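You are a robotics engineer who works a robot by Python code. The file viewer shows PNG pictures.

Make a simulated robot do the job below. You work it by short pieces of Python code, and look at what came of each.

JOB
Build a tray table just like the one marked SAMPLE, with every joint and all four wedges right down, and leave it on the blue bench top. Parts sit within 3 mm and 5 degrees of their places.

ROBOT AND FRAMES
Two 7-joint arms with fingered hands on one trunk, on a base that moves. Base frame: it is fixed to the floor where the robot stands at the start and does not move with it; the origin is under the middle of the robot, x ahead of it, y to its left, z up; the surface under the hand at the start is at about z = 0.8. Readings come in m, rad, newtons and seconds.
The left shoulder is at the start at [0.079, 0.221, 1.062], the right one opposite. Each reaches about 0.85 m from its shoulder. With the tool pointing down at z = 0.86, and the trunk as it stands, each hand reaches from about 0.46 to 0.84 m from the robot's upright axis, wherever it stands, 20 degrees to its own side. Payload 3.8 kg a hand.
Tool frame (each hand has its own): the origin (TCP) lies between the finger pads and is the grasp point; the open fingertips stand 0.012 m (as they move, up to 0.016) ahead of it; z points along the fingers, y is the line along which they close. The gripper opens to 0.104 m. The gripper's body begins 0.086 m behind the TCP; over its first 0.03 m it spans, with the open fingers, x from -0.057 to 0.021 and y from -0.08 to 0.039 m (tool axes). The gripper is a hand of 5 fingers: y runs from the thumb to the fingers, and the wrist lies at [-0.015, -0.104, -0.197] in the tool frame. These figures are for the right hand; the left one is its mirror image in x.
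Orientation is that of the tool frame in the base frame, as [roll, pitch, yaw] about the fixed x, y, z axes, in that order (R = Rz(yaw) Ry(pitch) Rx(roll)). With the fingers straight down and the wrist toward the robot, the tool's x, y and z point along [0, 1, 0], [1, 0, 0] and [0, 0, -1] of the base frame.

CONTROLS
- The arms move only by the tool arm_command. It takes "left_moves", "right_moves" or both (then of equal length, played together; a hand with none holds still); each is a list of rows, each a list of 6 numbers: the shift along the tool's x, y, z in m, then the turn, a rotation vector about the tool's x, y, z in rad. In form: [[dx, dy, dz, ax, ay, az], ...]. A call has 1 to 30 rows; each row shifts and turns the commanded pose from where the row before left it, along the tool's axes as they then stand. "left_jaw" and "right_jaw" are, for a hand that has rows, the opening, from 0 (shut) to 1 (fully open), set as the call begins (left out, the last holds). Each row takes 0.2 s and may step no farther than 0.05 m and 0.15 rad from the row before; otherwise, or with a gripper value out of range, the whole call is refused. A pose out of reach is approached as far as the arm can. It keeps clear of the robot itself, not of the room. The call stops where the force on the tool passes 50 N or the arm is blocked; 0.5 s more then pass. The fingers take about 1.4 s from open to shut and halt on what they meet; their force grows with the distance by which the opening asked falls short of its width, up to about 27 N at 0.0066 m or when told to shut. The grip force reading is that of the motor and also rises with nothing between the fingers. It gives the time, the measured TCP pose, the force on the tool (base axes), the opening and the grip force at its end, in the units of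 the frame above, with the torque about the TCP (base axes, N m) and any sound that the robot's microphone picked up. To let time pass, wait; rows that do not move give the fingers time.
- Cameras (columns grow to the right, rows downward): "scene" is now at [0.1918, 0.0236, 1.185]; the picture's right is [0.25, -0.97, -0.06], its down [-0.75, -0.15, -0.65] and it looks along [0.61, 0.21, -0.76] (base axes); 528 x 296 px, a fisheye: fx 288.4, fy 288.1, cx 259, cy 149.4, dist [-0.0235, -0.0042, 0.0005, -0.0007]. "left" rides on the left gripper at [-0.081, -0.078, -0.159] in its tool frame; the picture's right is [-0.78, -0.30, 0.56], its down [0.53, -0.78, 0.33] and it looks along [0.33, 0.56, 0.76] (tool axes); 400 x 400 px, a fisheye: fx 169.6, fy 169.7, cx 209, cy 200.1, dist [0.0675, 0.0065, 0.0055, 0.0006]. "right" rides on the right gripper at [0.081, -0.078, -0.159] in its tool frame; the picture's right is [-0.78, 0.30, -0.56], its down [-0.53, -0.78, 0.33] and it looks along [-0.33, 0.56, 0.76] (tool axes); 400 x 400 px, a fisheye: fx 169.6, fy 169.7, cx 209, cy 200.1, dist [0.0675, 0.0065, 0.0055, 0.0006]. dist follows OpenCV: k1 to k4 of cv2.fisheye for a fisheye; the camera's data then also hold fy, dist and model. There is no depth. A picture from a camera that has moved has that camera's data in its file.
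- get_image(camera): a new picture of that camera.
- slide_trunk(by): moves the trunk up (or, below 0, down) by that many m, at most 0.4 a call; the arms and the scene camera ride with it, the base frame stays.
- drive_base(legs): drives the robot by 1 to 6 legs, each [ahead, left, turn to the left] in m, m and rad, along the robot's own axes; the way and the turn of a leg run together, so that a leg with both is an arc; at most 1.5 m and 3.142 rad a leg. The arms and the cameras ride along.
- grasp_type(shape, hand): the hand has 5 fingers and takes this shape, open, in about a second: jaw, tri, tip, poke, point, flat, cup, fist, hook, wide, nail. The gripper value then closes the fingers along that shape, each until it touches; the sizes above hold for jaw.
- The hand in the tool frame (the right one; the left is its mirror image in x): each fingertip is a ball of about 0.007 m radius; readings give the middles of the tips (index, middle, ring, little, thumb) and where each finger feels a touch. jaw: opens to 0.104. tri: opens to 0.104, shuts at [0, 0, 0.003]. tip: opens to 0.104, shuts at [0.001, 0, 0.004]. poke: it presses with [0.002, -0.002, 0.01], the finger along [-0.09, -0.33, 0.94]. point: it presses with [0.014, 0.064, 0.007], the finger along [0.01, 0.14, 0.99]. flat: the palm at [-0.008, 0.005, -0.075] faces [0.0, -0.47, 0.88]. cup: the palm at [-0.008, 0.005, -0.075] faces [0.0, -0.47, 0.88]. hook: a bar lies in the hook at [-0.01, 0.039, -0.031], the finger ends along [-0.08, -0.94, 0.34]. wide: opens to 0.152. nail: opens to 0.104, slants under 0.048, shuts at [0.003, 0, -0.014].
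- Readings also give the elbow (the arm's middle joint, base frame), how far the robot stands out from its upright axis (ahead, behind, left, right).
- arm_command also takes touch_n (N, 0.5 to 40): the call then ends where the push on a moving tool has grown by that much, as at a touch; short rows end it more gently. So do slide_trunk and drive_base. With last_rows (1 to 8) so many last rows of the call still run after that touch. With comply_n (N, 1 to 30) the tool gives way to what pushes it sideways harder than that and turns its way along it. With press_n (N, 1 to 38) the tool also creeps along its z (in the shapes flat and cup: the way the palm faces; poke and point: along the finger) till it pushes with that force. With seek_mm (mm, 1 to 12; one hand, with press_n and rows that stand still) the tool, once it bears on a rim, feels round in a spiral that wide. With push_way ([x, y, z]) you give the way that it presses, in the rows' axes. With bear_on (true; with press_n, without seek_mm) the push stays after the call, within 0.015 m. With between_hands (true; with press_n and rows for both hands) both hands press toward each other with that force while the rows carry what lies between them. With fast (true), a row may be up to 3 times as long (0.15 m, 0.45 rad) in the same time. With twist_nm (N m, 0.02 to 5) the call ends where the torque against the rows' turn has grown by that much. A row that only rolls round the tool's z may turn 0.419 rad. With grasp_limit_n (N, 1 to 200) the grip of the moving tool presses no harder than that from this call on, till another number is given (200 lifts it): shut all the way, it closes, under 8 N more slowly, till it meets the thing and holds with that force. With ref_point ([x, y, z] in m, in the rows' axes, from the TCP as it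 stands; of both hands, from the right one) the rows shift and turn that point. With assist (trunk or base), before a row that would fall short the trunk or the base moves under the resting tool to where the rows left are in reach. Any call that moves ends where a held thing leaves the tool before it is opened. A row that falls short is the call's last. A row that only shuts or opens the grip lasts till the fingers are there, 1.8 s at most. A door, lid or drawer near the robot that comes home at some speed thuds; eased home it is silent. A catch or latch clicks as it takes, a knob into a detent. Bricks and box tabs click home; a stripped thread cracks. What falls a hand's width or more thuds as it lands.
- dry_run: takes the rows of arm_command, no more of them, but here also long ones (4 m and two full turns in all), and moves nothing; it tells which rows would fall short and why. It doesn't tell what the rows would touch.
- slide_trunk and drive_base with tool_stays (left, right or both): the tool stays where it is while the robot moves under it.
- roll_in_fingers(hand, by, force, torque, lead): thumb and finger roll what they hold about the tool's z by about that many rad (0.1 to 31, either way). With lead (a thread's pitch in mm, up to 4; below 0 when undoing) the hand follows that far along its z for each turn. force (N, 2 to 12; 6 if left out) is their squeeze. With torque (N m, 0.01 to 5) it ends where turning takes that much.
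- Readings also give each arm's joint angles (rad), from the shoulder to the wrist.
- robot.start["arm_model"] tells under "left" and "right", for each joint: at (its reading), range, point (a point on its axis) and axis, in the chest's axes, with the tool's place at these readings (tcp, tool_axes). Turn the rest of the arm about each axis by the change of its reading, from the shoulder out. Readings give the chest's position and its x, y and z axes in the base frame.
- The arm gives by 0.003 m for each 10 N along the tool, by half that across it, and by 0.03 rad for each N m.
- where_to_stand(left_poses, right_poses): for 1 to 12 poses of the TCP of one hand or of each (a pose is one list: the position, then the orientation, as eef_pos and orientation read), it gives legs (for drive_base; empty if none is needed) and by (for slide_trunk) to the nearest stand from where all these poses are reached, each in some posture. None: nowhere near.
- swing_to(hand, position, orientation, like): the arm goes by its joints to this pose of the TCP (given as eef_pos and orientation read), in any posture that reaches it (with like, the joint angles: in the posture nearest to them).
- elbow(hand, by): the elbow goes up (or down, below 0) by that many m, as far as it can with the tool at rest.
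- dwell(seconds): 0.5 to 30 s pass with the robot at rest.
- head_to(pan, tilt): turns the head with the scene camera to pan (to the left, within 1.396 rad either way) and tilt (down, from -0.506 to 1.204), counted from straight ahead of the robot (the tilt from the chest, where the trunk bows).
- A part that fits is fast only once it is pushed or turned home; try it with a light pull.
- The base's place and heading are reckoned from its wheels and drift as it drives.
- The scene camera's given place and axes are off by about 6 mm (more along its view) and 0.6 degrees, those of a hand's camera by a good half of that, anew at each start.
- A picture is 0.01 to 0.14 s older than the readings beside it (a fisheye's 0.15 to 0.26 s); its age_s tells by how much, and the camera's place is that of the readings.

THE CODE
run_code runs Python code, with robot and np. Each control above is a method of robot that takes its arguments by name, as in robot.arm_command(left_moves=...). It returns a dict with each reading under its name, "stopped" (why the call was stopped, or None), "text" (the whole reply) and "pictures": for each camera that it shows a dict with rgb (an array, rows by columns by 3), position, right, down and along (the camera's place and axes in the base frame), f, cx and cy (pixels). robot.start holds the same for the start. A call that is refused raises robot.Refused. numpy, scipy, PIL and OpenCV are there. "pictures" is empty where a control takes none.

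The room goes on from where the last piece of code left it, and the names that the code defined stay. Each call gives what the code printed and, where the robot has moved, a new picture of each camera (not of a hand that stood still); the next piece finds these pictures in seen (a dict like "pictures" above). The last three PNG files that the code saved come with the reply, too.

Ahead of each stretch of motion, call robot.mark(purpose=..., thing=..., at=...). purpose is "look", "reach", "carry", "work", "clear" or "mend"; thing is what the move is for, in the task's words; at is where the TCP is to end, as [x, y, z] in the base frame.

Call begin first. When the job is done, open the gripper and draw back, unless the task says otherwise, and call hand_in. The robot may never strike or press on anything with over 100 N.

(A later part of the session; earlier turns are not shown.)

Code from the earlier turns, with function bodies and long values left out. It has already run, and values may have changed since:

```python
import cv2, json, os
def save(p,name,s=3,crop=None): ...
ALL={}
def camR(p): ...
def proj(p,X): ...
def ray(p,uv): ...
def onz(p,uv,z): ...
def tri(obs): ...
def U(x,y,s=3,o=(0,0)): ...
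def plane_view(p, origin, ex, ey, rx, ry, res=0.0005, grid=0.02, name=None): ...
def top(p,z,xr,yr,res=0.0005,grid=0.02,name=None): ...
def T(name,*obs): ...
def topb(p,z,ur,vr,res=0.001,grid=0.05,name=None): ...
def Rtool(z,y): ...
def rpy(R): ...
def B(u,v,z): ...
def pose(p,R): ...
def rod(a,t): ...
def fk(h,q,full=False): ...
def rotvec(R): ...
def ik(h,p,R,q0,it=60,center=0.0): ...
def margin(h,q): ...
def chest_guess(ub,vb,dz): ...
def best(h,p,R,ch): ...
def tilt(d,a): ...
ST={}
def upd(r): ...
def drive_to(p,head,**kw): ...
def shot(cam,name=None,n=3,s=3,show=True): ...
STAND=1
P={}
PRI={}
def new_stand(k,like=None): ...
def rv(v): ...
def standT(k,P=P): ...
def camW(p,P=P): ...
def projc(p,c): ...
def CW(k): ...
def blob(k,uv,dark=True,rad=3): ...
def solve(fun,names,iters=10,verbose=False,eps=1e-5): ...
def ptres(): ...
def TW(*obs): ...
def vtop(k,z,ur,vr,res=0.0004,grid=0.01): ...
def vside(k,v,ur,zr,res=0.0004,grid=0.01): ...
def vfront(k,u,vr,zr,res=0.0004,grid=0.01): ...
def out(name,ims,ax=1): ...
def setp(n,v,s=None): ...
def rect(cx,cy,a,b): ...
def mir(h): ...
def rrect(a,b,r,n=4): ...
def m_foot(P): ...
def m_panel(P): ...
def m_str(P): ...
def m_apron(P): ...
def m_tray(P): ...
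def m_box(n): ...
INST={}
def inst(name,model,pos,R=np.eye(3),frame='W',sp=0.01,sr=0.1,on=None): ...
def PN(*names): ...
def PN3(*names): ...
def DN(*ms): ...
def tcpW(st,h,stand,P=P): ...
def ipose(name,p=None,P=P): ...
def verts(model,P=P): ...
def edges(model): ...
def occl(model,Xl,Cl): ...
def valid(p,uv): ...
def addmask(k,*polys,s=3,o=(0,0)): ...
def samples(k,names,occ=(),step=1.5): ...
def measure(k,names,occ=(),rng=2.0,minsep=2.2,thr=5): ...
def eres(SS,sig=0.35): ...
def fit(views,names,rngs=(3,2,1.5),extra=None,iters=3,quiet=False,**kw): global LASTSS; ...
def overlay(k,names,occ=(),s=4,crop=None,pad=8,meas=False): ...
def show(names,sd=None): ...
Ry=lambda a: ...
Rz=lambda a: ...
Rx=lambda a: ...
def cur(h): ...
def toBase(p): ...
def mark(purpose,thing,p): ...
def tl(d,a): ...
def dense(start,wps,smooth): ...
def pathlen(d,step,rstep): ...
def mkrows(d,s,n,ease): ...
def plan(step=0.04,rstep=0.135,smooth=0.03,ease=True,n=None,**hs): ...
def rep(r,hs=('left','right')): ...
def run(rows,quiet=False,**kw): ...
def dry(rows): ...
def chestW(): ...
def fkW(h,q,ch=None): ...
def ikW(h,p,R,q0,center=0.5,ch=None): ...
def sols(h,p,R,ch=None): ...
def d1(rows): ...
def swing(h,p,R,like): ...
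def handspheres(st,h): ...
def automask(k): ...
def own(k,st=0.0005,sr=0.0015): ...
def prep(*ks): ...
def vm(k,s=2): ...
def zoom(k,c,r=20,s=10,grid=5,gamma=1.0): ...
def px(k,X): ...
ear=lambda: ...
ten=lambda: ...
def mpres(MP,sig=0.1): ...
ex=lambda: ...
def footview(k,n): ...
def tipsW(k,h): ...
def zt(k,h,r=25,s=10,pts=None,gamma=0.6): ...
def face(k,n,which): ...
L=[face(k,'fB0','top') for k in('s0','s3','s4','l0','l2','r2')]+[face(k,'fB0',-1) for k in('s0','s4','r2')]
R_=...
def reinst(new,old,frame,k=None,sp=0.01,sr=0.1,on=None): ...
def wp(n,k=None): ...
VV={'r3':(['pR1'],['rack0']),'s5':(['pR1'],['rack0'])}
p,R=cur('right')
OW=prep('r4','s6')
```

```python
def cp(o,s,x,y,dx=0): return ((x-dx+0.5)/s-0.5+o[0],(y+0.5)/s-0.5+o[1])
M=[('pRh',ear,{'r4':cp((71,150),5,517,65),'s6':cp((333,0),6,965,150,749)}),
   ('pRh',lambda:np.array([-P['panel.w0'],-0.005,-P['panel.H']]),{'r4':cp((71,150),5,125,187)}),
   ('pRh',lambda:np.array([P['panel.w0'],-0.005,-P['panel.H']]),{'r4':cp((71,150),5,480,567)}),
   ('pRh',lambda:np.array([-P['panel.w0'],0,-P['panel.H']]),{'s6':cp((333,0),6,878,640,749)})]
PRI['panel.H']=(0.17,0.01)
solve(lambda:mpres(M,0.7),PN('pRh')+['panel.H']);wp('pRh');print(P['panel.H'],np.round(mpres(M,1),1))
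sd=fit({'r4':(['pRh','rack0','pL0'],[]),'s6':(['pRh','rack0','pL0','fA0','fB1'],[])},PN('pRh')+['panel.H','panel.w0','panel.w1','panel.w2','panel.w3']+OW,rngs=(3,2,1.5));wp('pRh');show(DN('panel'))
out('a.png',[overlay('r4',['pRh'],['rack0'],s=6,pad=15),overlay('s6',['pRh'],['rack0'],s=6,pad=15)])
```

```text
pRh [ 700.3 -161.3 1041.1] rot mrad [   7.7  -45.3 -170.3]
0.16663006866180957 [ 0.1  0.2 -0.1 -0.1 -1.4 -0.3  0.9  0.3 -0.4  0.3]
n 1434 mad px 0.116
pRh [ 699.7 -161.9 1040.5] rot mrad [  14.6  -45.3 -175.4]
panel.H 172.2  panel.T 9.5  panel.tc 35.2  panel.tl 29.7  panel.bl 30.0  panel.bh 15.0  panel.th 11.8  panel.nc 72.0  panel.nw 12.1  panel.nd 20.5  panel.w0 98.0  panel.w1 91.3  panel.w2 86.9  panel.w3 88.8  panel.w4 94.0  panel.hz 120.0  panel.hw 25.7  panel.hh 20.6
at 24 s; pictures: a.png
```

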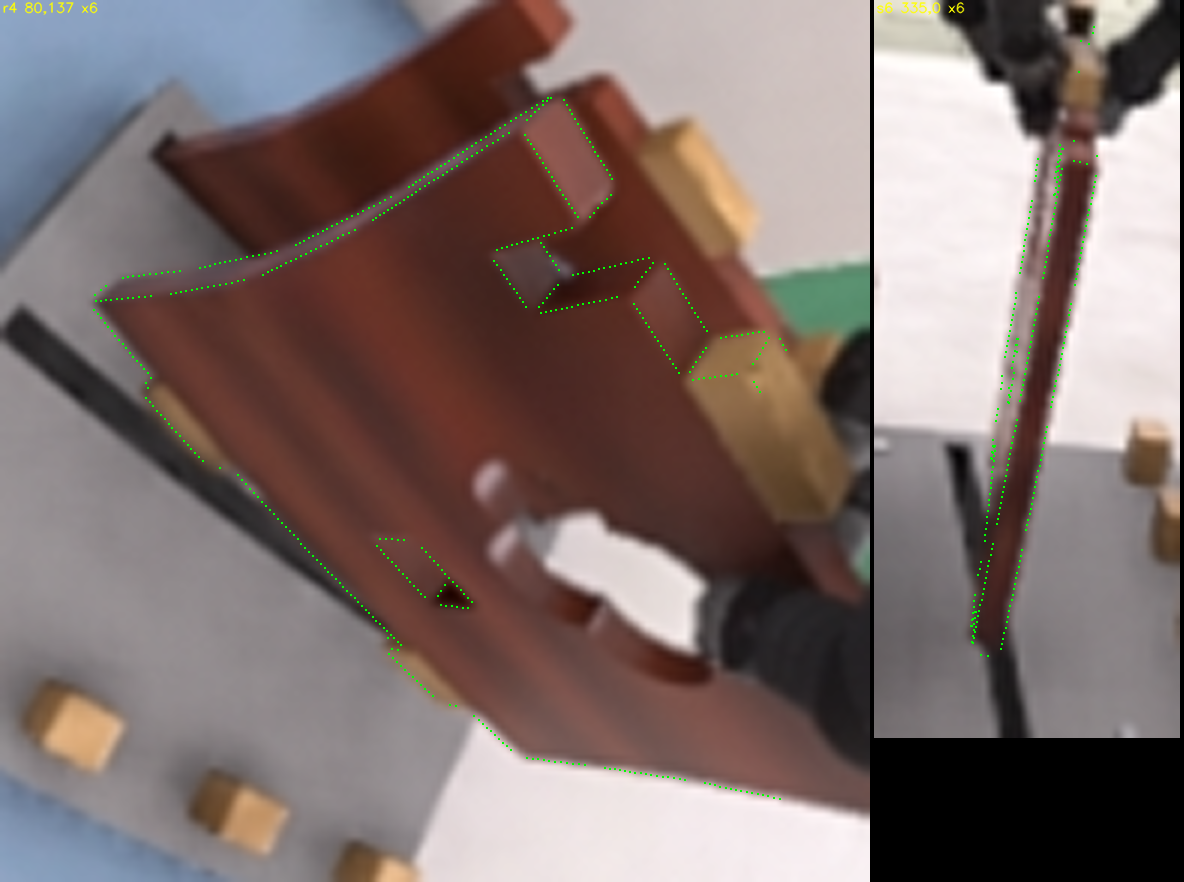

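```python
def tcpfor(n,p,R):
    I=INST[n];Ri=rv([P[n+'.rx'],P[n+'.ry'],P[n+'.rz']])@I['R0'];ti=np.array([P[n+'.x'],P[n+'.y'],P[n+'.z']])
    Rh=R@Ri.T;return np.asarray(p)-Rh@ti,Rh
Rf_,tf=ipose('fA0');seat=tf+[0,0,P['foot.H']+P['panel.H']]
w=[tcpfor('pRh',(0.55,-0.165,1.045),Rz(-0.06)),tcpfor('pRh',(0.455,-0.15,1.045),Rz(0)),tcpfor('pRh',(0.44,0.05,1.04),Rf_),tcpfor('pRh',seat+[0,0,0.028],Rf_)]
rows=plan(right=w,step=0.032,smooth=0.04)
RB,tB=ipose('fB1')
print(robot.dry_run(**plan(right=w+[tcpfor('pRh',tB+[0,0,0.22],RB),tcpfor('pRh',tB+[0,0,0.19],RB)],step=0.045))['text'].split('\n')[0])
t=robot.dry_run(**rows)['text'].split('\n')[0];print(t)
if 'short' not in t:
    mark("carry","side panel",w[-1][0]);run(rows)
    for c,k in(('right','r5'),('scene','s7'),('left','l5')):shot(c,k,show=False)
    OW=prep('r5','s7','l5')
    out('a.png',[overlay('r5',['pRh','fA0'],s=4),overlay('s7',['pRh','fA0'],s=4)]);out('b.png',[overlay('l5',['pRh','fA0'],s=5)])
```

```text
every row is in reach
every row is in reach
t 28.2 stopped: None
  right [ 436.7  140.3 1005. ] z [ 0.375  0.055 -0.925] y [-0.17   0.985 -0.01 ] F [ 1.3 -0.1 -2.1] T [0.03 0.01 0.02] open 0.0001 grip 26.8 q [ 2.01  0.14 -1.4   1.56  1.62 -1.05 -0.4 ]
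  > right_touch: [[0.0063, 0.0023, 0.005], [-0.0098, 0.0002, 0.0025], [-0.027, -0.0017, 0.0019], [-0.0407, -0.0027, -0.0129], [-0.0003, -0.0082, 0.0033]]
  > right joints allow a turn about the tool's z of: [2.443, -1.222]
at 28 s; pictures: scene, right, a.png, b.png
```

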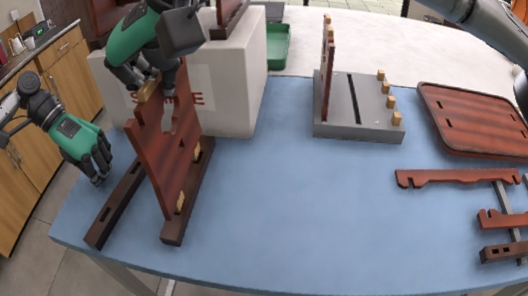

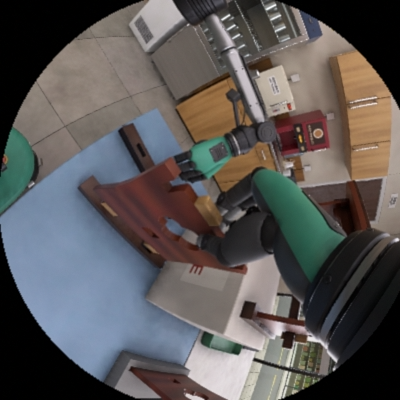

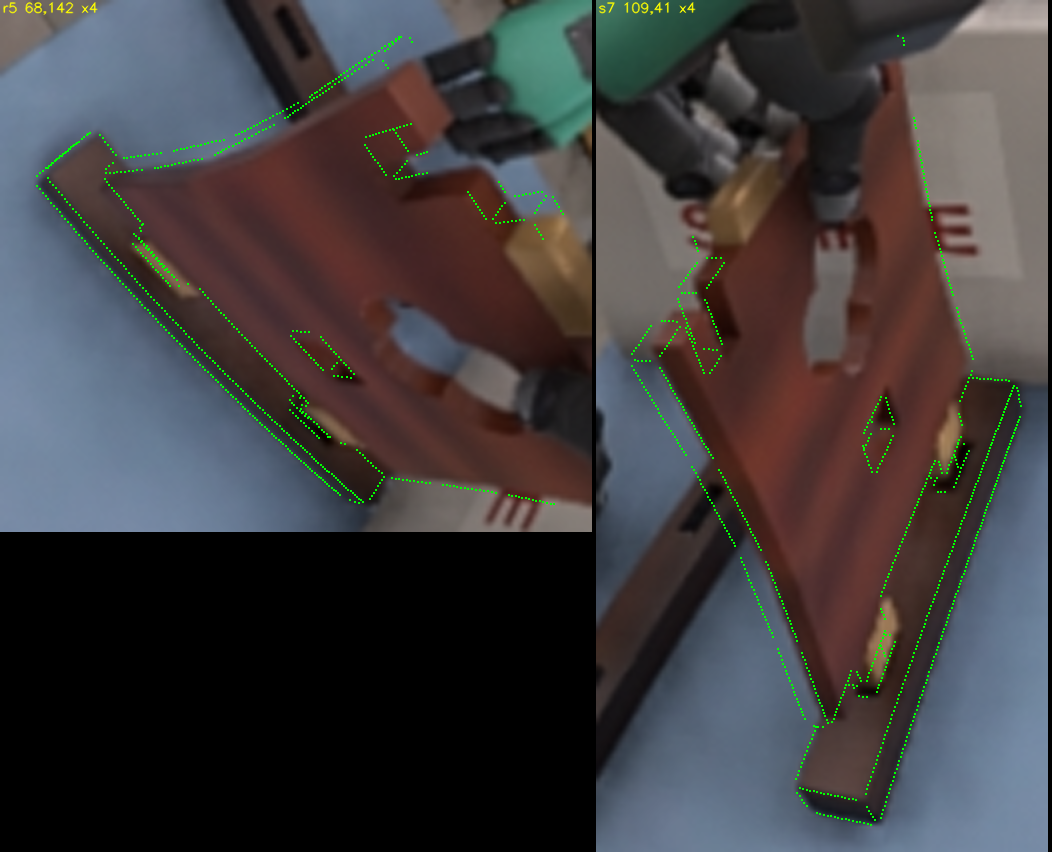

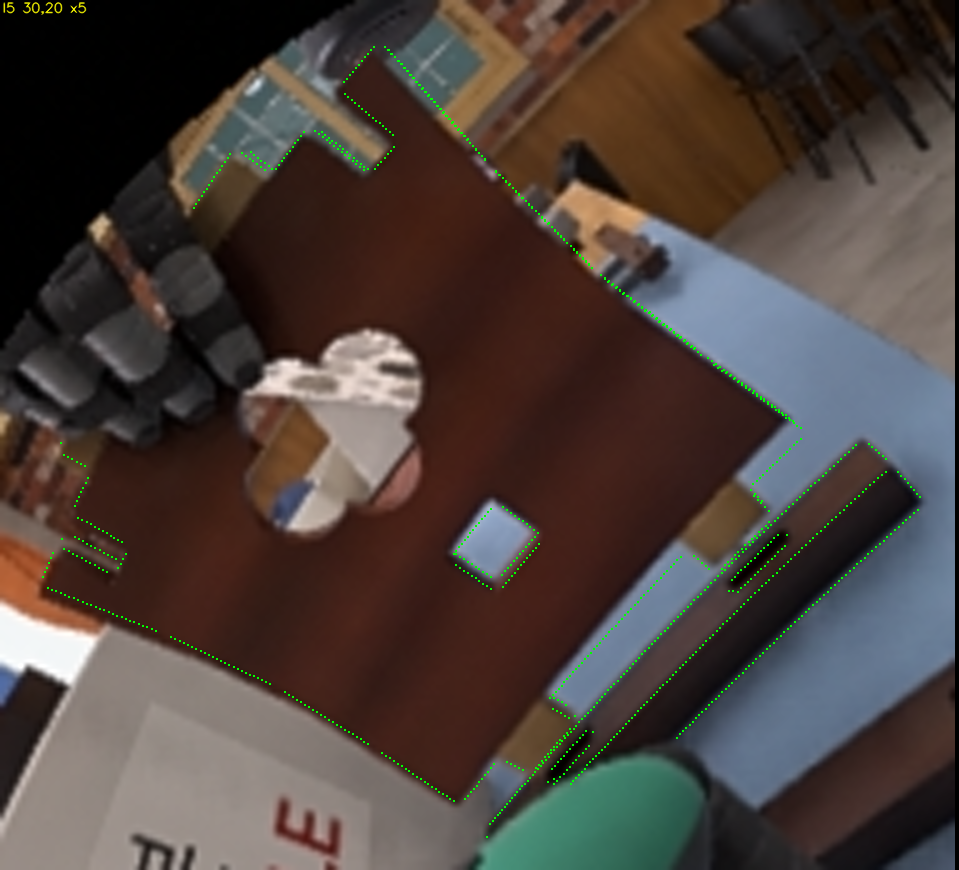

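```python
reinst('pR2','pRh','W','r5')
M=[('pR2',ear,{'r5':cp((68,142),4,417,102),'s7':cp((109,41),4,677,338,596)}),
   ('pR2',lambda:np.array([-P['panel.w0'],-0.005,-P['panel.H']]),{'r5':cp((68,142),4,110,185),'s7':cp((109,41),4,842,715,596)}),
   ('pR2',lambda:np.array([P['panel.w0'],0.005,-P['panel.H']]),{'l5':cp((30,20),5,455,800)}),
   ('pR2',lambda:np.array([-P['panel.w0'],0.005,-P['panel.H']]),{'l5':cp((30,20),5,785,428)})]
solve(lambda:mpres(M,0.7),PN('pR2')+['panel.H']);wp('pR2');print(P['panel.H'],np.round(mpres(M,1),1))
addmask('s7',[(400,0),(625,0),(625,130),(560,175),(400,130)])
ST_=['fA0','fB1','sbox0']
VV={'r5':(['pR2','rack0']+ST_,[]),'s7':(['pR2','rack0','pL0']+ST_,[]),'l5':(['pR2']+ST_,[])}
fit(VV,PN('pR2')+['panel.H','panel.hz','panel.bh']+OW,rngs=(3,2))
sd=fit(VV,PN('pR2')+DN('panel')+OW,rngs=(2,1.5));wp('pR2');wp('fA0');show(DN('panel'),sd);show(OW)
out('a.png',[overlay('r5',['pR2','fA0'],s=5),overlay('s7',['pR2','fA0'],s=5)]);out('b.png',[overlay('l5',['pR2','fA0'],s=10,crop=(110,90,220,190))])
```

```text
pR2 [ 441.8  136.7 1014.4] rot mrad [-23.1  14.9 -12.9]
0.16385436873485698 [-0.3  0.6 -1.7 -0.3 -2.2  0.3 -0.6  0.  -0.7  0.1  0.4  0.1]
n 2480 mad px 0.119
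n 2475 mad px 0.109
pR2 [ 438.7  137.9 1018.9] rot mrad [-7.7 17.9 51.8]
fA0 [438.1 137.8 800. ] rot mrad [ 0.   0.  -5.7]
panel.H 168.4(0.2)  panel.T 9.5(0.1)  panel.tc 34.0(0.7)  panel.tl 30.1(1.4)  panel.bl 29.7(0.3)  panel.bh 18.9(0.3)  panel.th 11.6(0.2)  panel.nc 71.6(0.1)  panel.nw 11.5(0.1)  panel.nd 20.2(0.2)  panel.w0 97.4(0.2)  panel.w1 90.8(0.1)  panel.w2 86.3(0.1)  panel.w3 89.0(0.1)  panel.w4 93.3(0.1)  panel.hz 118.7(0.3)  panel.hw 25.4(0.4)  panel.hh 20.9(0.5)
o_r5.x 0.2  o_r5.y 0.7  o_r5.z -1.8  o_r5.rx -1.8  o_r5.ry 6.0  o_r5.rz 2.3  o_s7.x -0.6  o_s7.y 0.9  o_s7.z -0.5  o_s7.rx -0.3  o_s7.ry -0.5  o_s7.rz 0.4  o_l5.x 0.6  o_l5.y 0.3  o_l5.z -0.7  o_l5.rx -1.2  o_l5.ry 4.5  o_l5.rz -0.3
at 28 s; pictures: a.png, b.png
```

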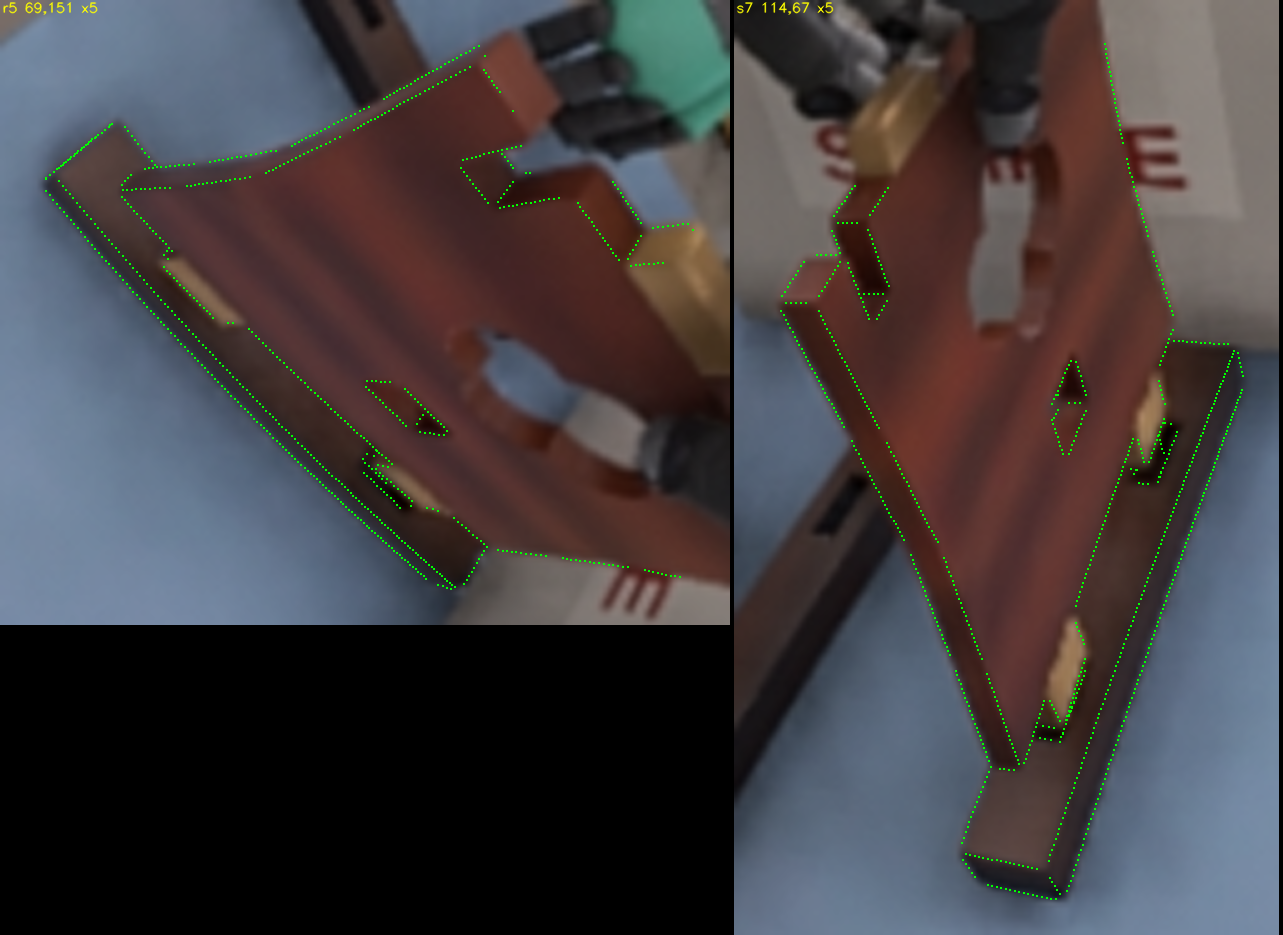

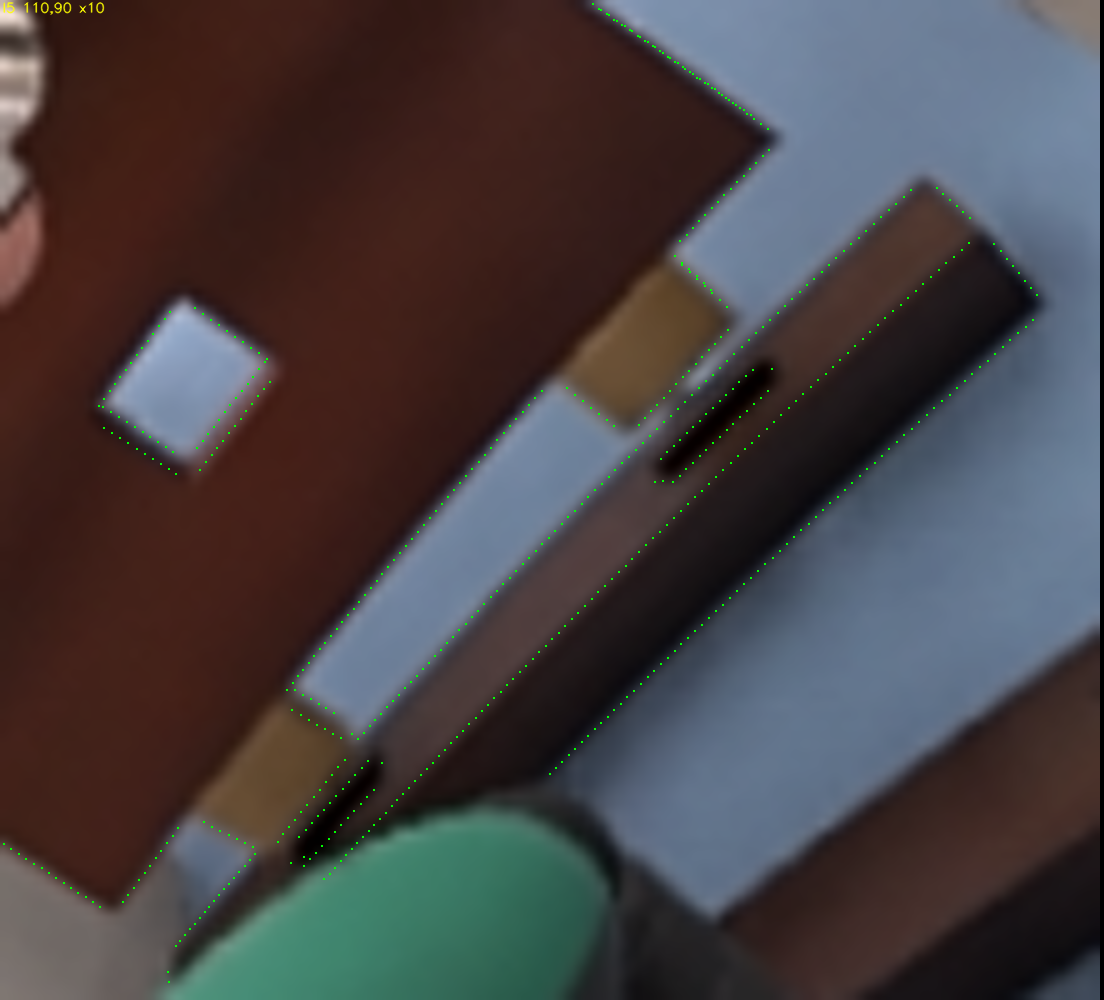

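```python
def delta(h,n,p,R,k=None):
    # hand pose that brings part n (world pose as measured) to (p,R)
    Rn,tn=ipose(n,ALL[k] if k else None);ph,Rh=cur(h);D=R@Rn.T
    return np.asarray(p)+D@(ph-tn),D@Rh
CNT=[10]
def snap(cams=('scene','left','right'),n=3):
    CNT[0]+=1;ks=[]
    for c in cams:
        k=c[0]+str(CNT[0]);shot(c,k,n,show=False);ks.append(k)
    o=prep(*ks);return ks,o
def camblob(k):
    p=ALL[k];Rc,tc=camW(p)
    for h in('left','right'):
        if h==p['cam']:continue
        R,t=tcpW(p['st'],h,p['stand']);sg=1 if h=='right' else -1
        for a,r in (([sg*0.089,-0.091,-0.177],0.028),([sg*0.05,-0.085,-0.172],0.012),([sg*0.03,-0.08,-0.168],0.012)):
            c=(R@a+t-tc)@Rc;d=np.linalg.norm(c);q=projc(p,c)
            if c[2]/d>0.2: cv2.circle(p['mask'],(int(q[0]),int(q[1])),int(1.1*p['f']*r/d+1),1,-1)
        # forearm and upper arm
        Rs,ts=standT(p['stand']);el=Rs@np.array(p['st'][h+'_elbow'])+ts;wr=R@[-sg*0.015,-0.104,-0.197]+t
        for a in np.linspace(0,1,14):
            c=(wr+(el-wr)*a-tc)@Rc;d=np.linalg.norm(c);q=projc(p,c);r=0.033 if 0.1<a<0.9 else 0.055
            if c[2]/d>0.2: cv2.circle(p['mask'],(int(q[0]),int(q[1])),int(1.1*p['f']*r/d+1),1,-1)
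_am=automask
def automask(k): _am(k);camblob(k)
def follow(n,h,fn):
    # run fn, and move world instance n along with hand h
    p0,R0=cur(h);r=fn();p1,R1=cur(h);R,t=ipose(n);D=R1@R0.T
    inst(n,INST[n]['model'],p1+D@(t-p0),D@R,'W');return r
seat=ipose('fA0')[1]+[0,0,P['foot.H']+P['panel.H']]
reinst('pR3','pR2','W')
tg=delta('right','pR3',seat+[0,0,P['panel.bh']+0.003],Rf_)
follow('pR3','right',lambda:run(plan(right=[tg],n=3)))
(ks,kl,kr),OW=snap()
VV={kr:(['pR3','rack0']+ST_,[]),ks:(['pR3','rack0','pL0']+ST_,[]),kl:(['pR3']+ST_,[])}
sd=fit(VV,PN('pR3')+OW,rngs=(3,2,1.5))
def rel(a,b,off=(0,0,0)):
    Ra,ta=ipose(a);Rb,tb=ipose(b);print(a,'in',b,np.round(1000*Rb.T@(Ra@np.array(off)+ta-tb),2),'rot mrad',np.round(1000*rotvec(Rb.T@Ra),1))
rel('pR3','fA0',(0,0,-P['panel.H']-P['panel.bh']))
out('a.png',[overlay(ks,['pR3','fA0'],s=5),overlay(kl,['pR3','fA0'],s=8,crop=(110,90,220,190))])
```

```text
t 29.3 stopped: None
  right [437.4 139.7 998.9] z [ 0.397  0.038 -0.917] y [-0.114  0.993 -0.009] F [ 0.1 -0.2 -2.8] T [ 0.01 -0.    0.01] open 0.0001 grip 26.7 q [ 2.04  0.15 -1.44  1.6   1.57 -1.02 -0.3 ]
  > right_touch: [[0.0067, 0.0027, 0.0045], [-0.0098, 0.0001, 0.003], [-0.027, -0.0006, 0.0007], [-0.0406, -0.0037, -0.0118], [0.0, -0.008, 0.0028]]
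  > right joints allow a turn about the tool's z of: [2.443, -1.396]
n 2422 mad px 0.116
pR3 in fA0 [ 0.75 -1.69 24.24] rot mrad [-6.9 -1.5  2.8]
at 29 s; pictures: scene, right, a.png
```

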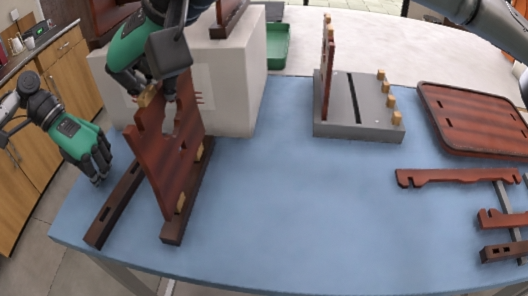

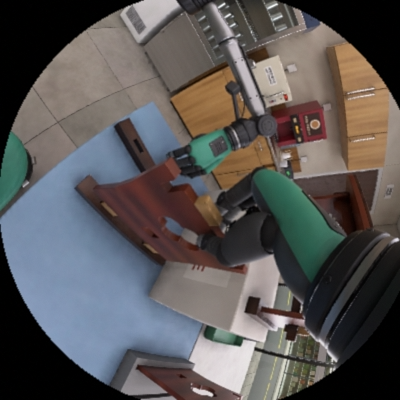

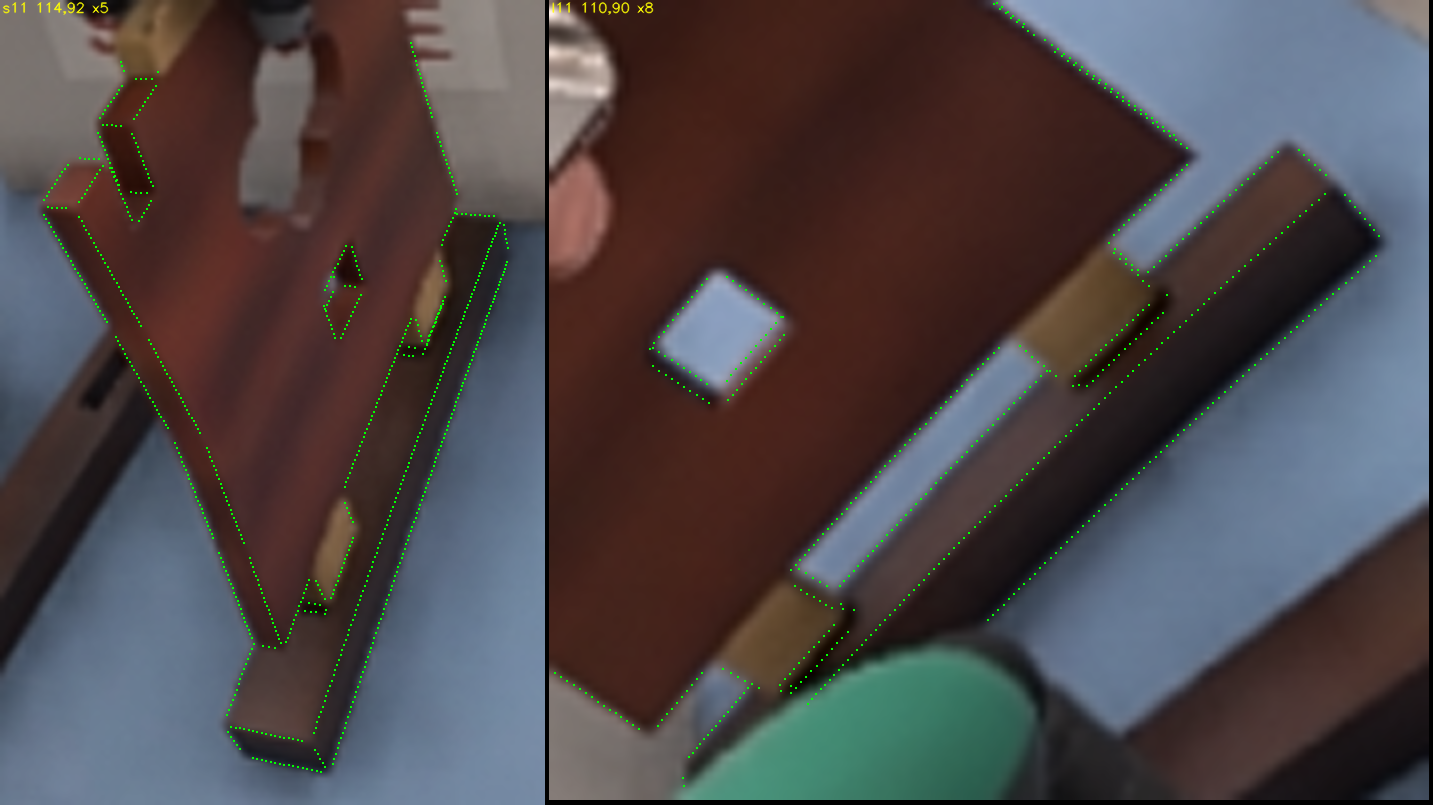

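```python
def seq(h,wps,ns):
    rows=[];st=cur(h)
    for w,n in zip(wps,ns):
        d=dense(st,[w],0);rows+=mkrows(d,pathlen(d,0.04,0.135),n,False);st=w
    return {h+'_moves':rows}
mark("work","side panel into foot",delta('right','pR3',seat,Rf_)[0])
a=delta('right','pR3',seat+[0,0,P['panel.bh']+0.0025],Rf_);b=delta('right','pR3',seat+[0,0,-0.002],Rf_)
follow('pR3','right',lambda:run(seq('right',[a,a,b],[1,1,8]),touch_n=6))
(ks,kl,kr),OW=snap()
VV={kr:(['pR3','rack0']+ST_,[]),ks:(['pR3','rack0','pL0']+ST_,[]),kl:(['pR3']+ST_,[])}
sd=fit(VV,PN('pR3')+PN3('fA0')+OW,rngs=(3,2,1.5));rel('pR3','fA0',(0,0,-P['panel.H']));wp('fA0')
out('a.png',[overlay(ks,['pR3','fA0'],s=5),overlay(kl,['pR3','fA0'],s=8,crop=(110,90,220,190))])
```

```text
t 31.6 stopped: None
  right [436.9 140.2 976.4] z [ 0.396  0.044 -0.917] y [-0.108  0.994  0.001] F [1.5 0.3 1.5] T [-0.01 -0.01  0.01] open 0.0002 grip 27.1 q [ 2.    0.17 -1.47  1.63  1.52 -0.98 -0.26]
  > right_touch: [[0.0064, 0.0014, 0.0035], [-0.0105, 0.0, 0.0026], [-0.0261, -0.0013, -0.0004], [-0.0414, -0.0018, -0.0121], [-0.001, -0.0095, 0.0032]]
  > right joints allow a turn about the tool's z of: [2.443, -1.396]
n 2297 mad px 0.120
pR3 in fA0 [-0.64  0.23 21.67] rot mrad [ 3.7  5.  -1.4]
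fA0 [438.  137.9 800. ] rot mrad [  0.   0. -10.]
at 32 s; pictures: scene, right, a.png
```

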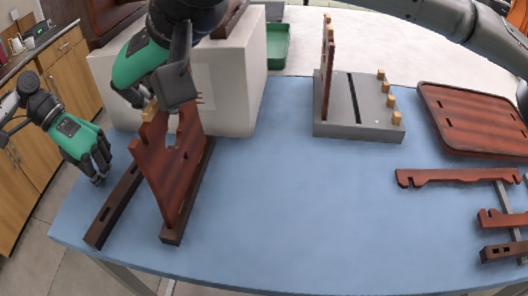

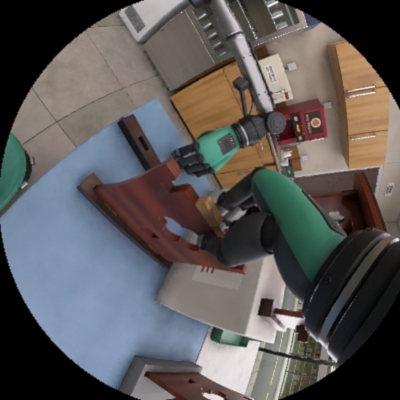

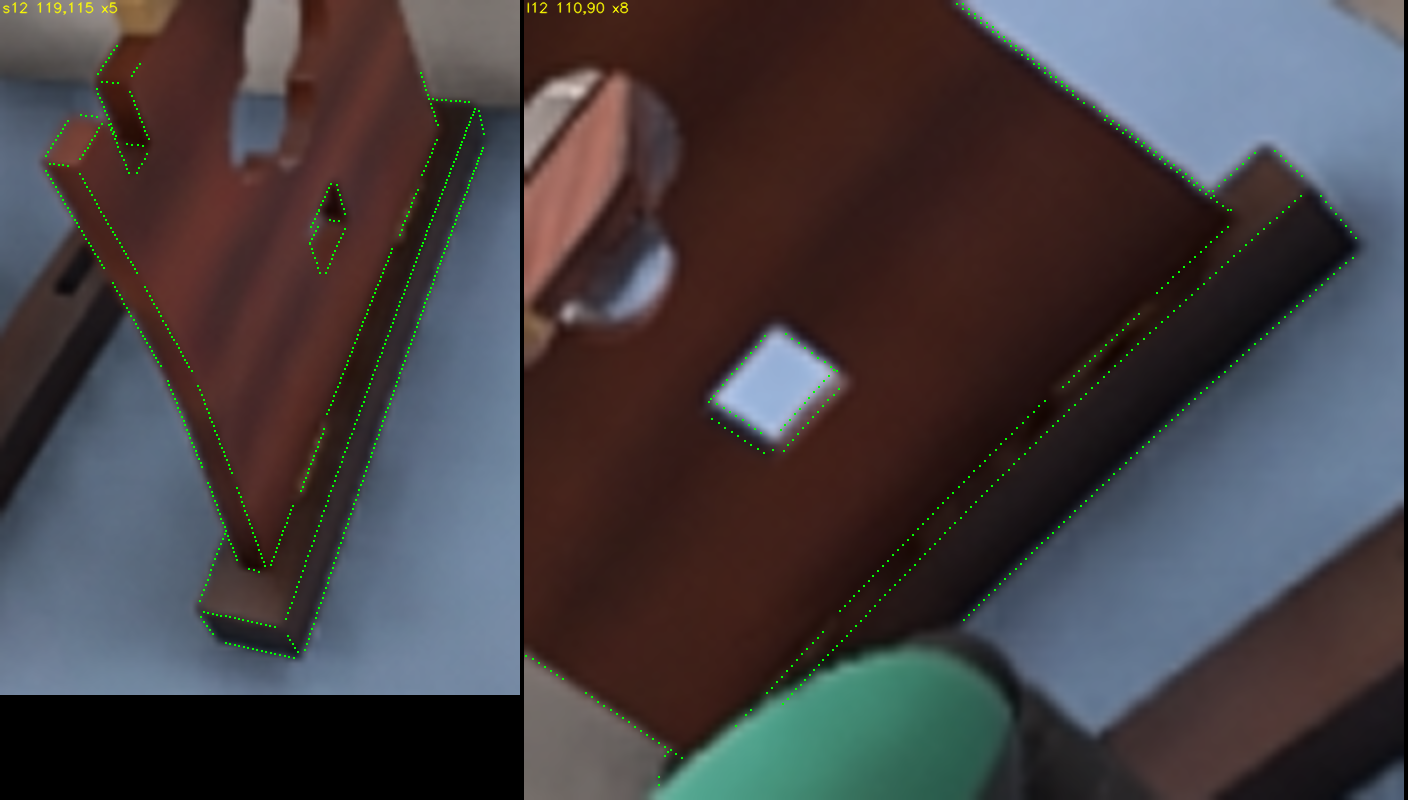

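```python
p,R=cur('right')
run(seq('right',[(p+[0,0,-0.008],R)],[8]),touch_n=13)
print(ST['right_fingertips'])
(ks,kl,kr),OW=snap()
VV={kr:(['pR3','rack0']+ST_,[]),ks:(['pR3','rack0','pL0']+ST_,[]),kl:(['pR3']+ST_,[])}
sd=fit(VV,PN('pR3')+PN3('fA0')+OW,rngs=(3,2,1.5));rel('pR3','fA0',(0,0,-P['panel.H']));wp('fA0')
out('a.png',[zoom(ks,(185,200),(35,55),7,20,0.6),zoom(kl,(165,145),(55,50),7,20,0.5)])
```

```text
t 33.6 stopped: None
  right [435.2 141.3 974.4] z [ 0.402  0.049 -0.914] y [-0.104  0.995  0.007] F [ 1.7  1.  14.6] T [-0.05 -0.06 -0.06] open 0.0002 grip 27.1 q [ 2.    0.17 -1.47  1.64  1.5  -0.97 -0.25]
  > right_touch: [[0.0063, 0.0021, 0.003], [-0.0101, 0.0001, 0.0039], [-0.0259, -0.0011, 0.0], [-0.042, -0.0016, -0.013], [-0.0017, -0.0085, 0.0033]]
  > right joints allow a turn about the tool's z of: [2.443, -1.396]
[[0.0052, 0.0063, 0.0048], [-0.0106, 0.0059, 0.0041], [-0.0269, 0.0032, 0.0017], [-0.0425, 0.0042, -0.0125], [-0.0014, -0.013, 0.0038]]
n 2224 mad px 0.121
pR3 in fA0 [-0.65  0.28 21.62] rot mrad [-2.2  4.5 -1.8]
fA0 [437.8 138.  800. ] rot mrad [  0.    0.  -10.4]
at 34 s; pictures: scene, a.png
```

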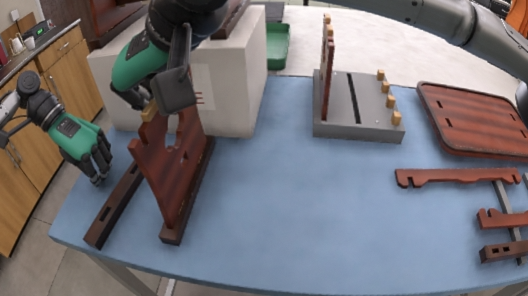

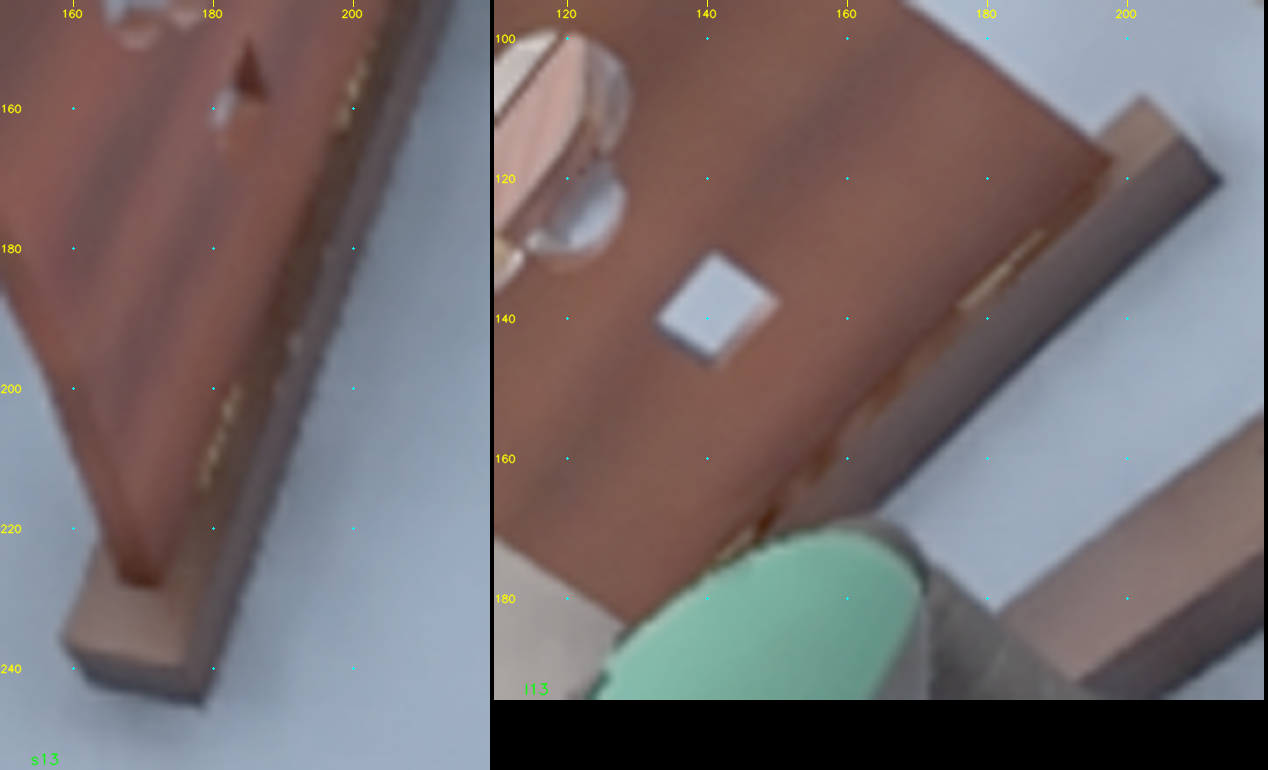

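```python
p,R=cur('right')
mark("work","side panel in foot",p+[0,0,0.005])
run(seq('right',[(p+[0,0,0.011],R)],[4]))
P['pR3.z']+=cur('right')[0][2]-p[2]-0.001
(ks,kl,kr),OW=snap()
inst('fA1','foot',ipose('fA0')[1]+[0,0,0.002],ipose('fA0')[0])
S2=['fB1','sbox0']
VV={kr:(['pR3','rack0','fA1']+S2,[]),ks:(['pR3','rack0','pL0','fA1']+S2,[]),kl:(['pR3','fA1']+S2,[])}
sd=fit(VV,PN('pR3','fA1')+OW,rngs=(4,3,2,1.5));rel('pR3','fA1',(0,0,-P['panel.H']));wp('fA1')
out('a.png',[zoom(ks,(185,200),(35,55),7,20,0.6),zoom(kl,(165,145),(55,50),7,20,0.5)])
```

```text
t 34.8 stopped: None
  right [436.8 142.1 977.7] z [ 0.394  0.041 -0.918] y [-0.106  0.994 -0.001] F [-0.9 -1.  -2.1] T [-0.05  0.03  0.  ] open 0.0001 grip 26.7 q [ 2.    0.16 -1.46  1.63  1.52 -0.99 -0.26]
  > right_touch: [[0.0063, 0.0015, 0.0045], [-0.0105, -0.0001, 0.0031], [-0.027, -0.0009, 0.0004], [-0.041, -0.0025, -0.0123], [-0.001, -0.0092, 0.0034]]
  > right joints allow a turn about the tool's z of: [2.443, -1.396]
n 2324 mad px 0.113
pR3 in fA1 [-0.32  0.07 21.94] rot mrad [-3.9  0.3  2.8]
fA1 [438.  137.8 799.9] rot mrad [ 3.9  4.6 -3.2]
at 35 s; pictures: scene, right, a.png
```

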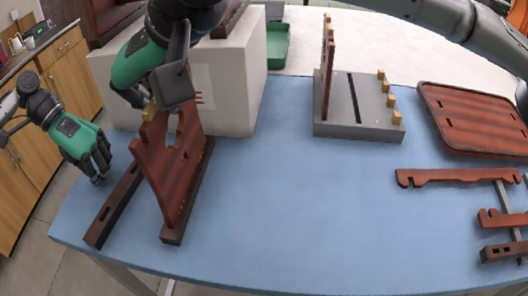

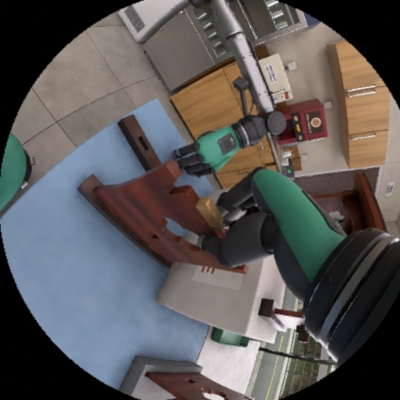

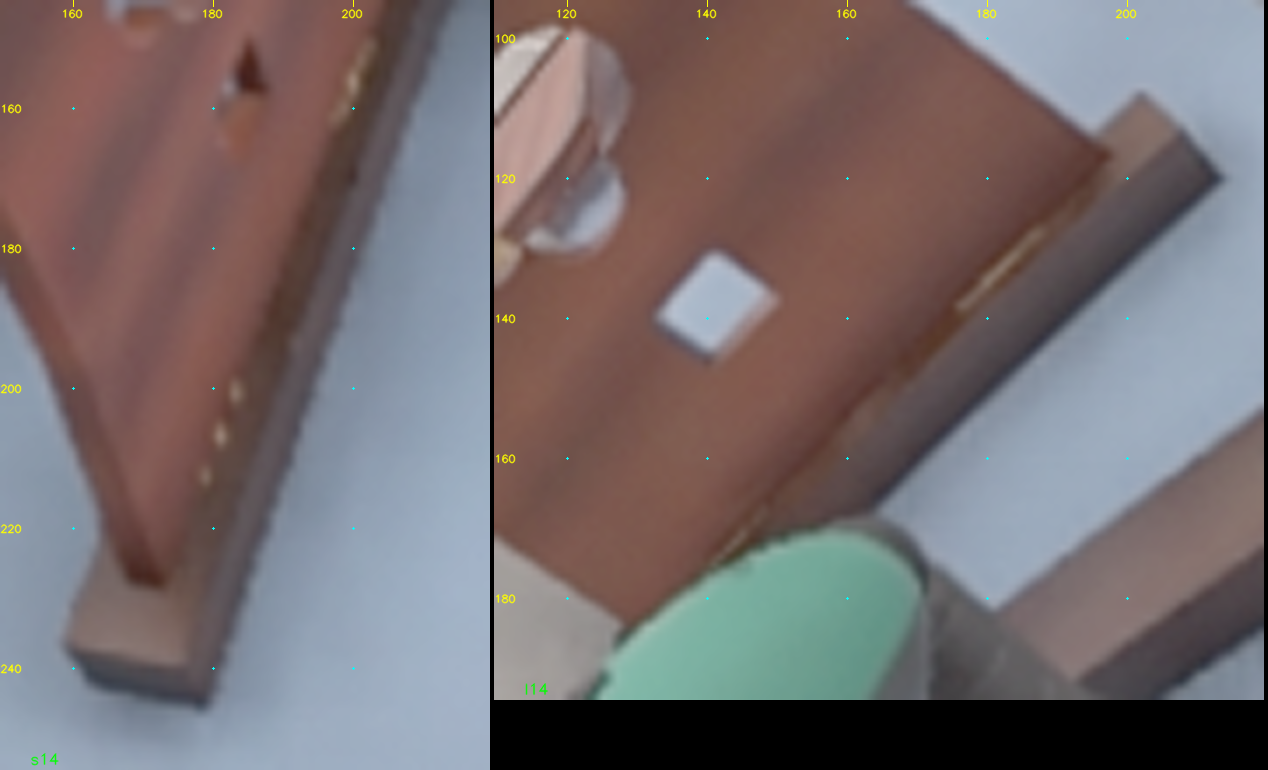

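```python
p,R=cur('right')
run(seq('right',[(p+[0,0,0.005],R)],[3]))
P['pR3.z']+=cur('right')[0][2]-p[2]
(ks,kl,kr),OW=snap()
VV={kr:(['pR3','rack0','fA1']+S2,[]),ks:(['pR3','rack0','pL0','fA1']+S2,[]),kl:(['pR3','fA1']+S2,[])}
sd=fit(VV,PN('pR3','fA1')+OW,rngs=(4,3,2,1.5));rel('pR3','fA1',(0,0,-P['panel.H']));wp('fA1')
out('a.png',[zoom(ks,(185,200),(35,55),5,20,0.6),zoom(kl,(165,145),(55,50),5,20,0.5)])
```

```text
t 35.5 stopped: None
  right [437.3 140.9 982. ] z [ 0.393  0.043 -0.918] y [-0.106  0.994  0.001] F [-0.2  0.1 -1.4] T [0.01 0.03 0.01] open 0.0001 grip 26.6 q [ 2.01  0.16 -1.45  1.62  1.52 -0.99 -0.27]
  > right_touch: [[0.0054, 0.0017, 0.0041], [-0.01, 0.0, 0.0035], [-0.0272, -0.0007, 0.0001], [-0.042, -0.0014, -0.0126], [-0.0011, -0.0085, 0.0032]]
  > right joints allow a turn about the tool's z of: [2.443, -1.396]
n 2346 mad px 0.110
pR3 in fA1 [-0.33  0.3  26.29] rot mrad [-2.3 -2.2 -2.3]
fA1 [438.6 138.4 799.7] rot mrad [5.3 4.4 4.5]
at 36 s; pictures: scene, right, a.png
```

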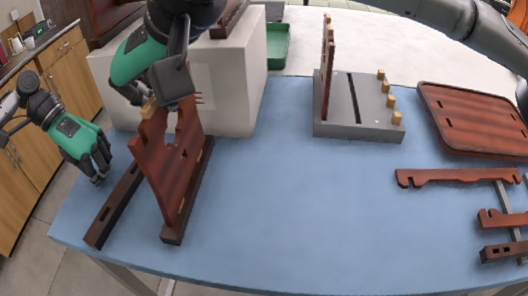

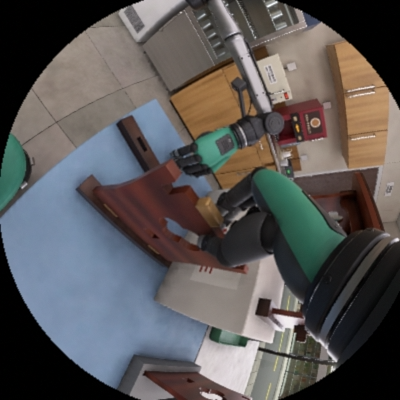

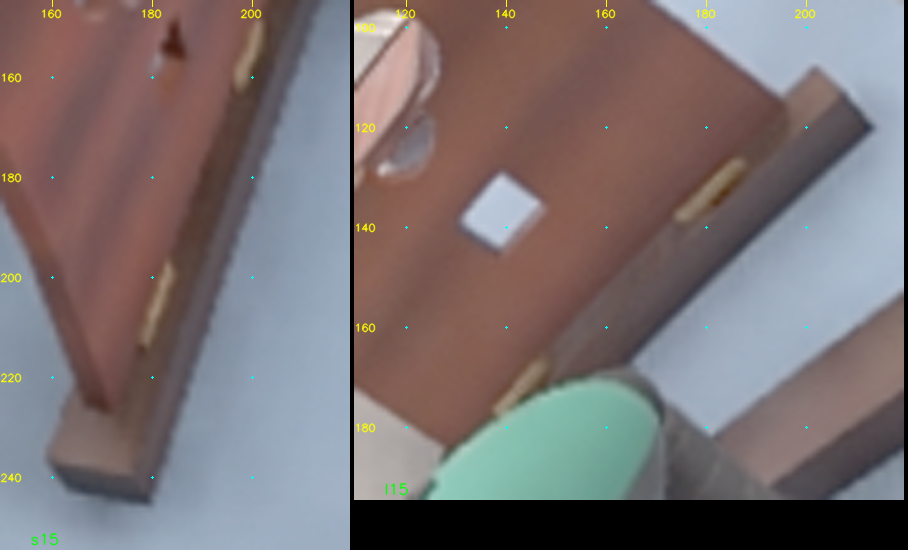

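```python
zs=0.8+P['sbox.H']
inst('SfR','foot',(0.698,0.0835,zs));inst('SpR','panel',(0.698,0.0835,zs+0.19))
inst('SfL','foot',(0.698,0.3515,zs));inst('SpL','panel',(0.698,0.3515,zs+0.19))
inst('Sstr','str',(0.698,0.2175,zs+0.19-0.119));inst('Sa1','apr',(0.698-0.072,0.2175,zs+0.19));inst('Sa2','apr',(0.698+0.072,0.2175,zs+0.19))
for n,v in {'tray.W':0.258,'tray.L':0.35,'tray.r':0.028,'tray.T':0.012,'tray.rw':0.008,'tray.rh':0.006,'tray.ml':0.032,'tray.mw':0.011}.items():P[n]=v
inst('Stray','tray',(0.698,0.2175,zs+0.19))
SM=['SfR','SpR','SfL','SpL','Sstr','Sa1','Sa2','Stray']
out('a.png',[overlay('r3',SM,['sbox0'],s=6),overlay('r2a',SM,['sbox0'],s=5)])
```

```text
at 36 s; pictures: a.png
```

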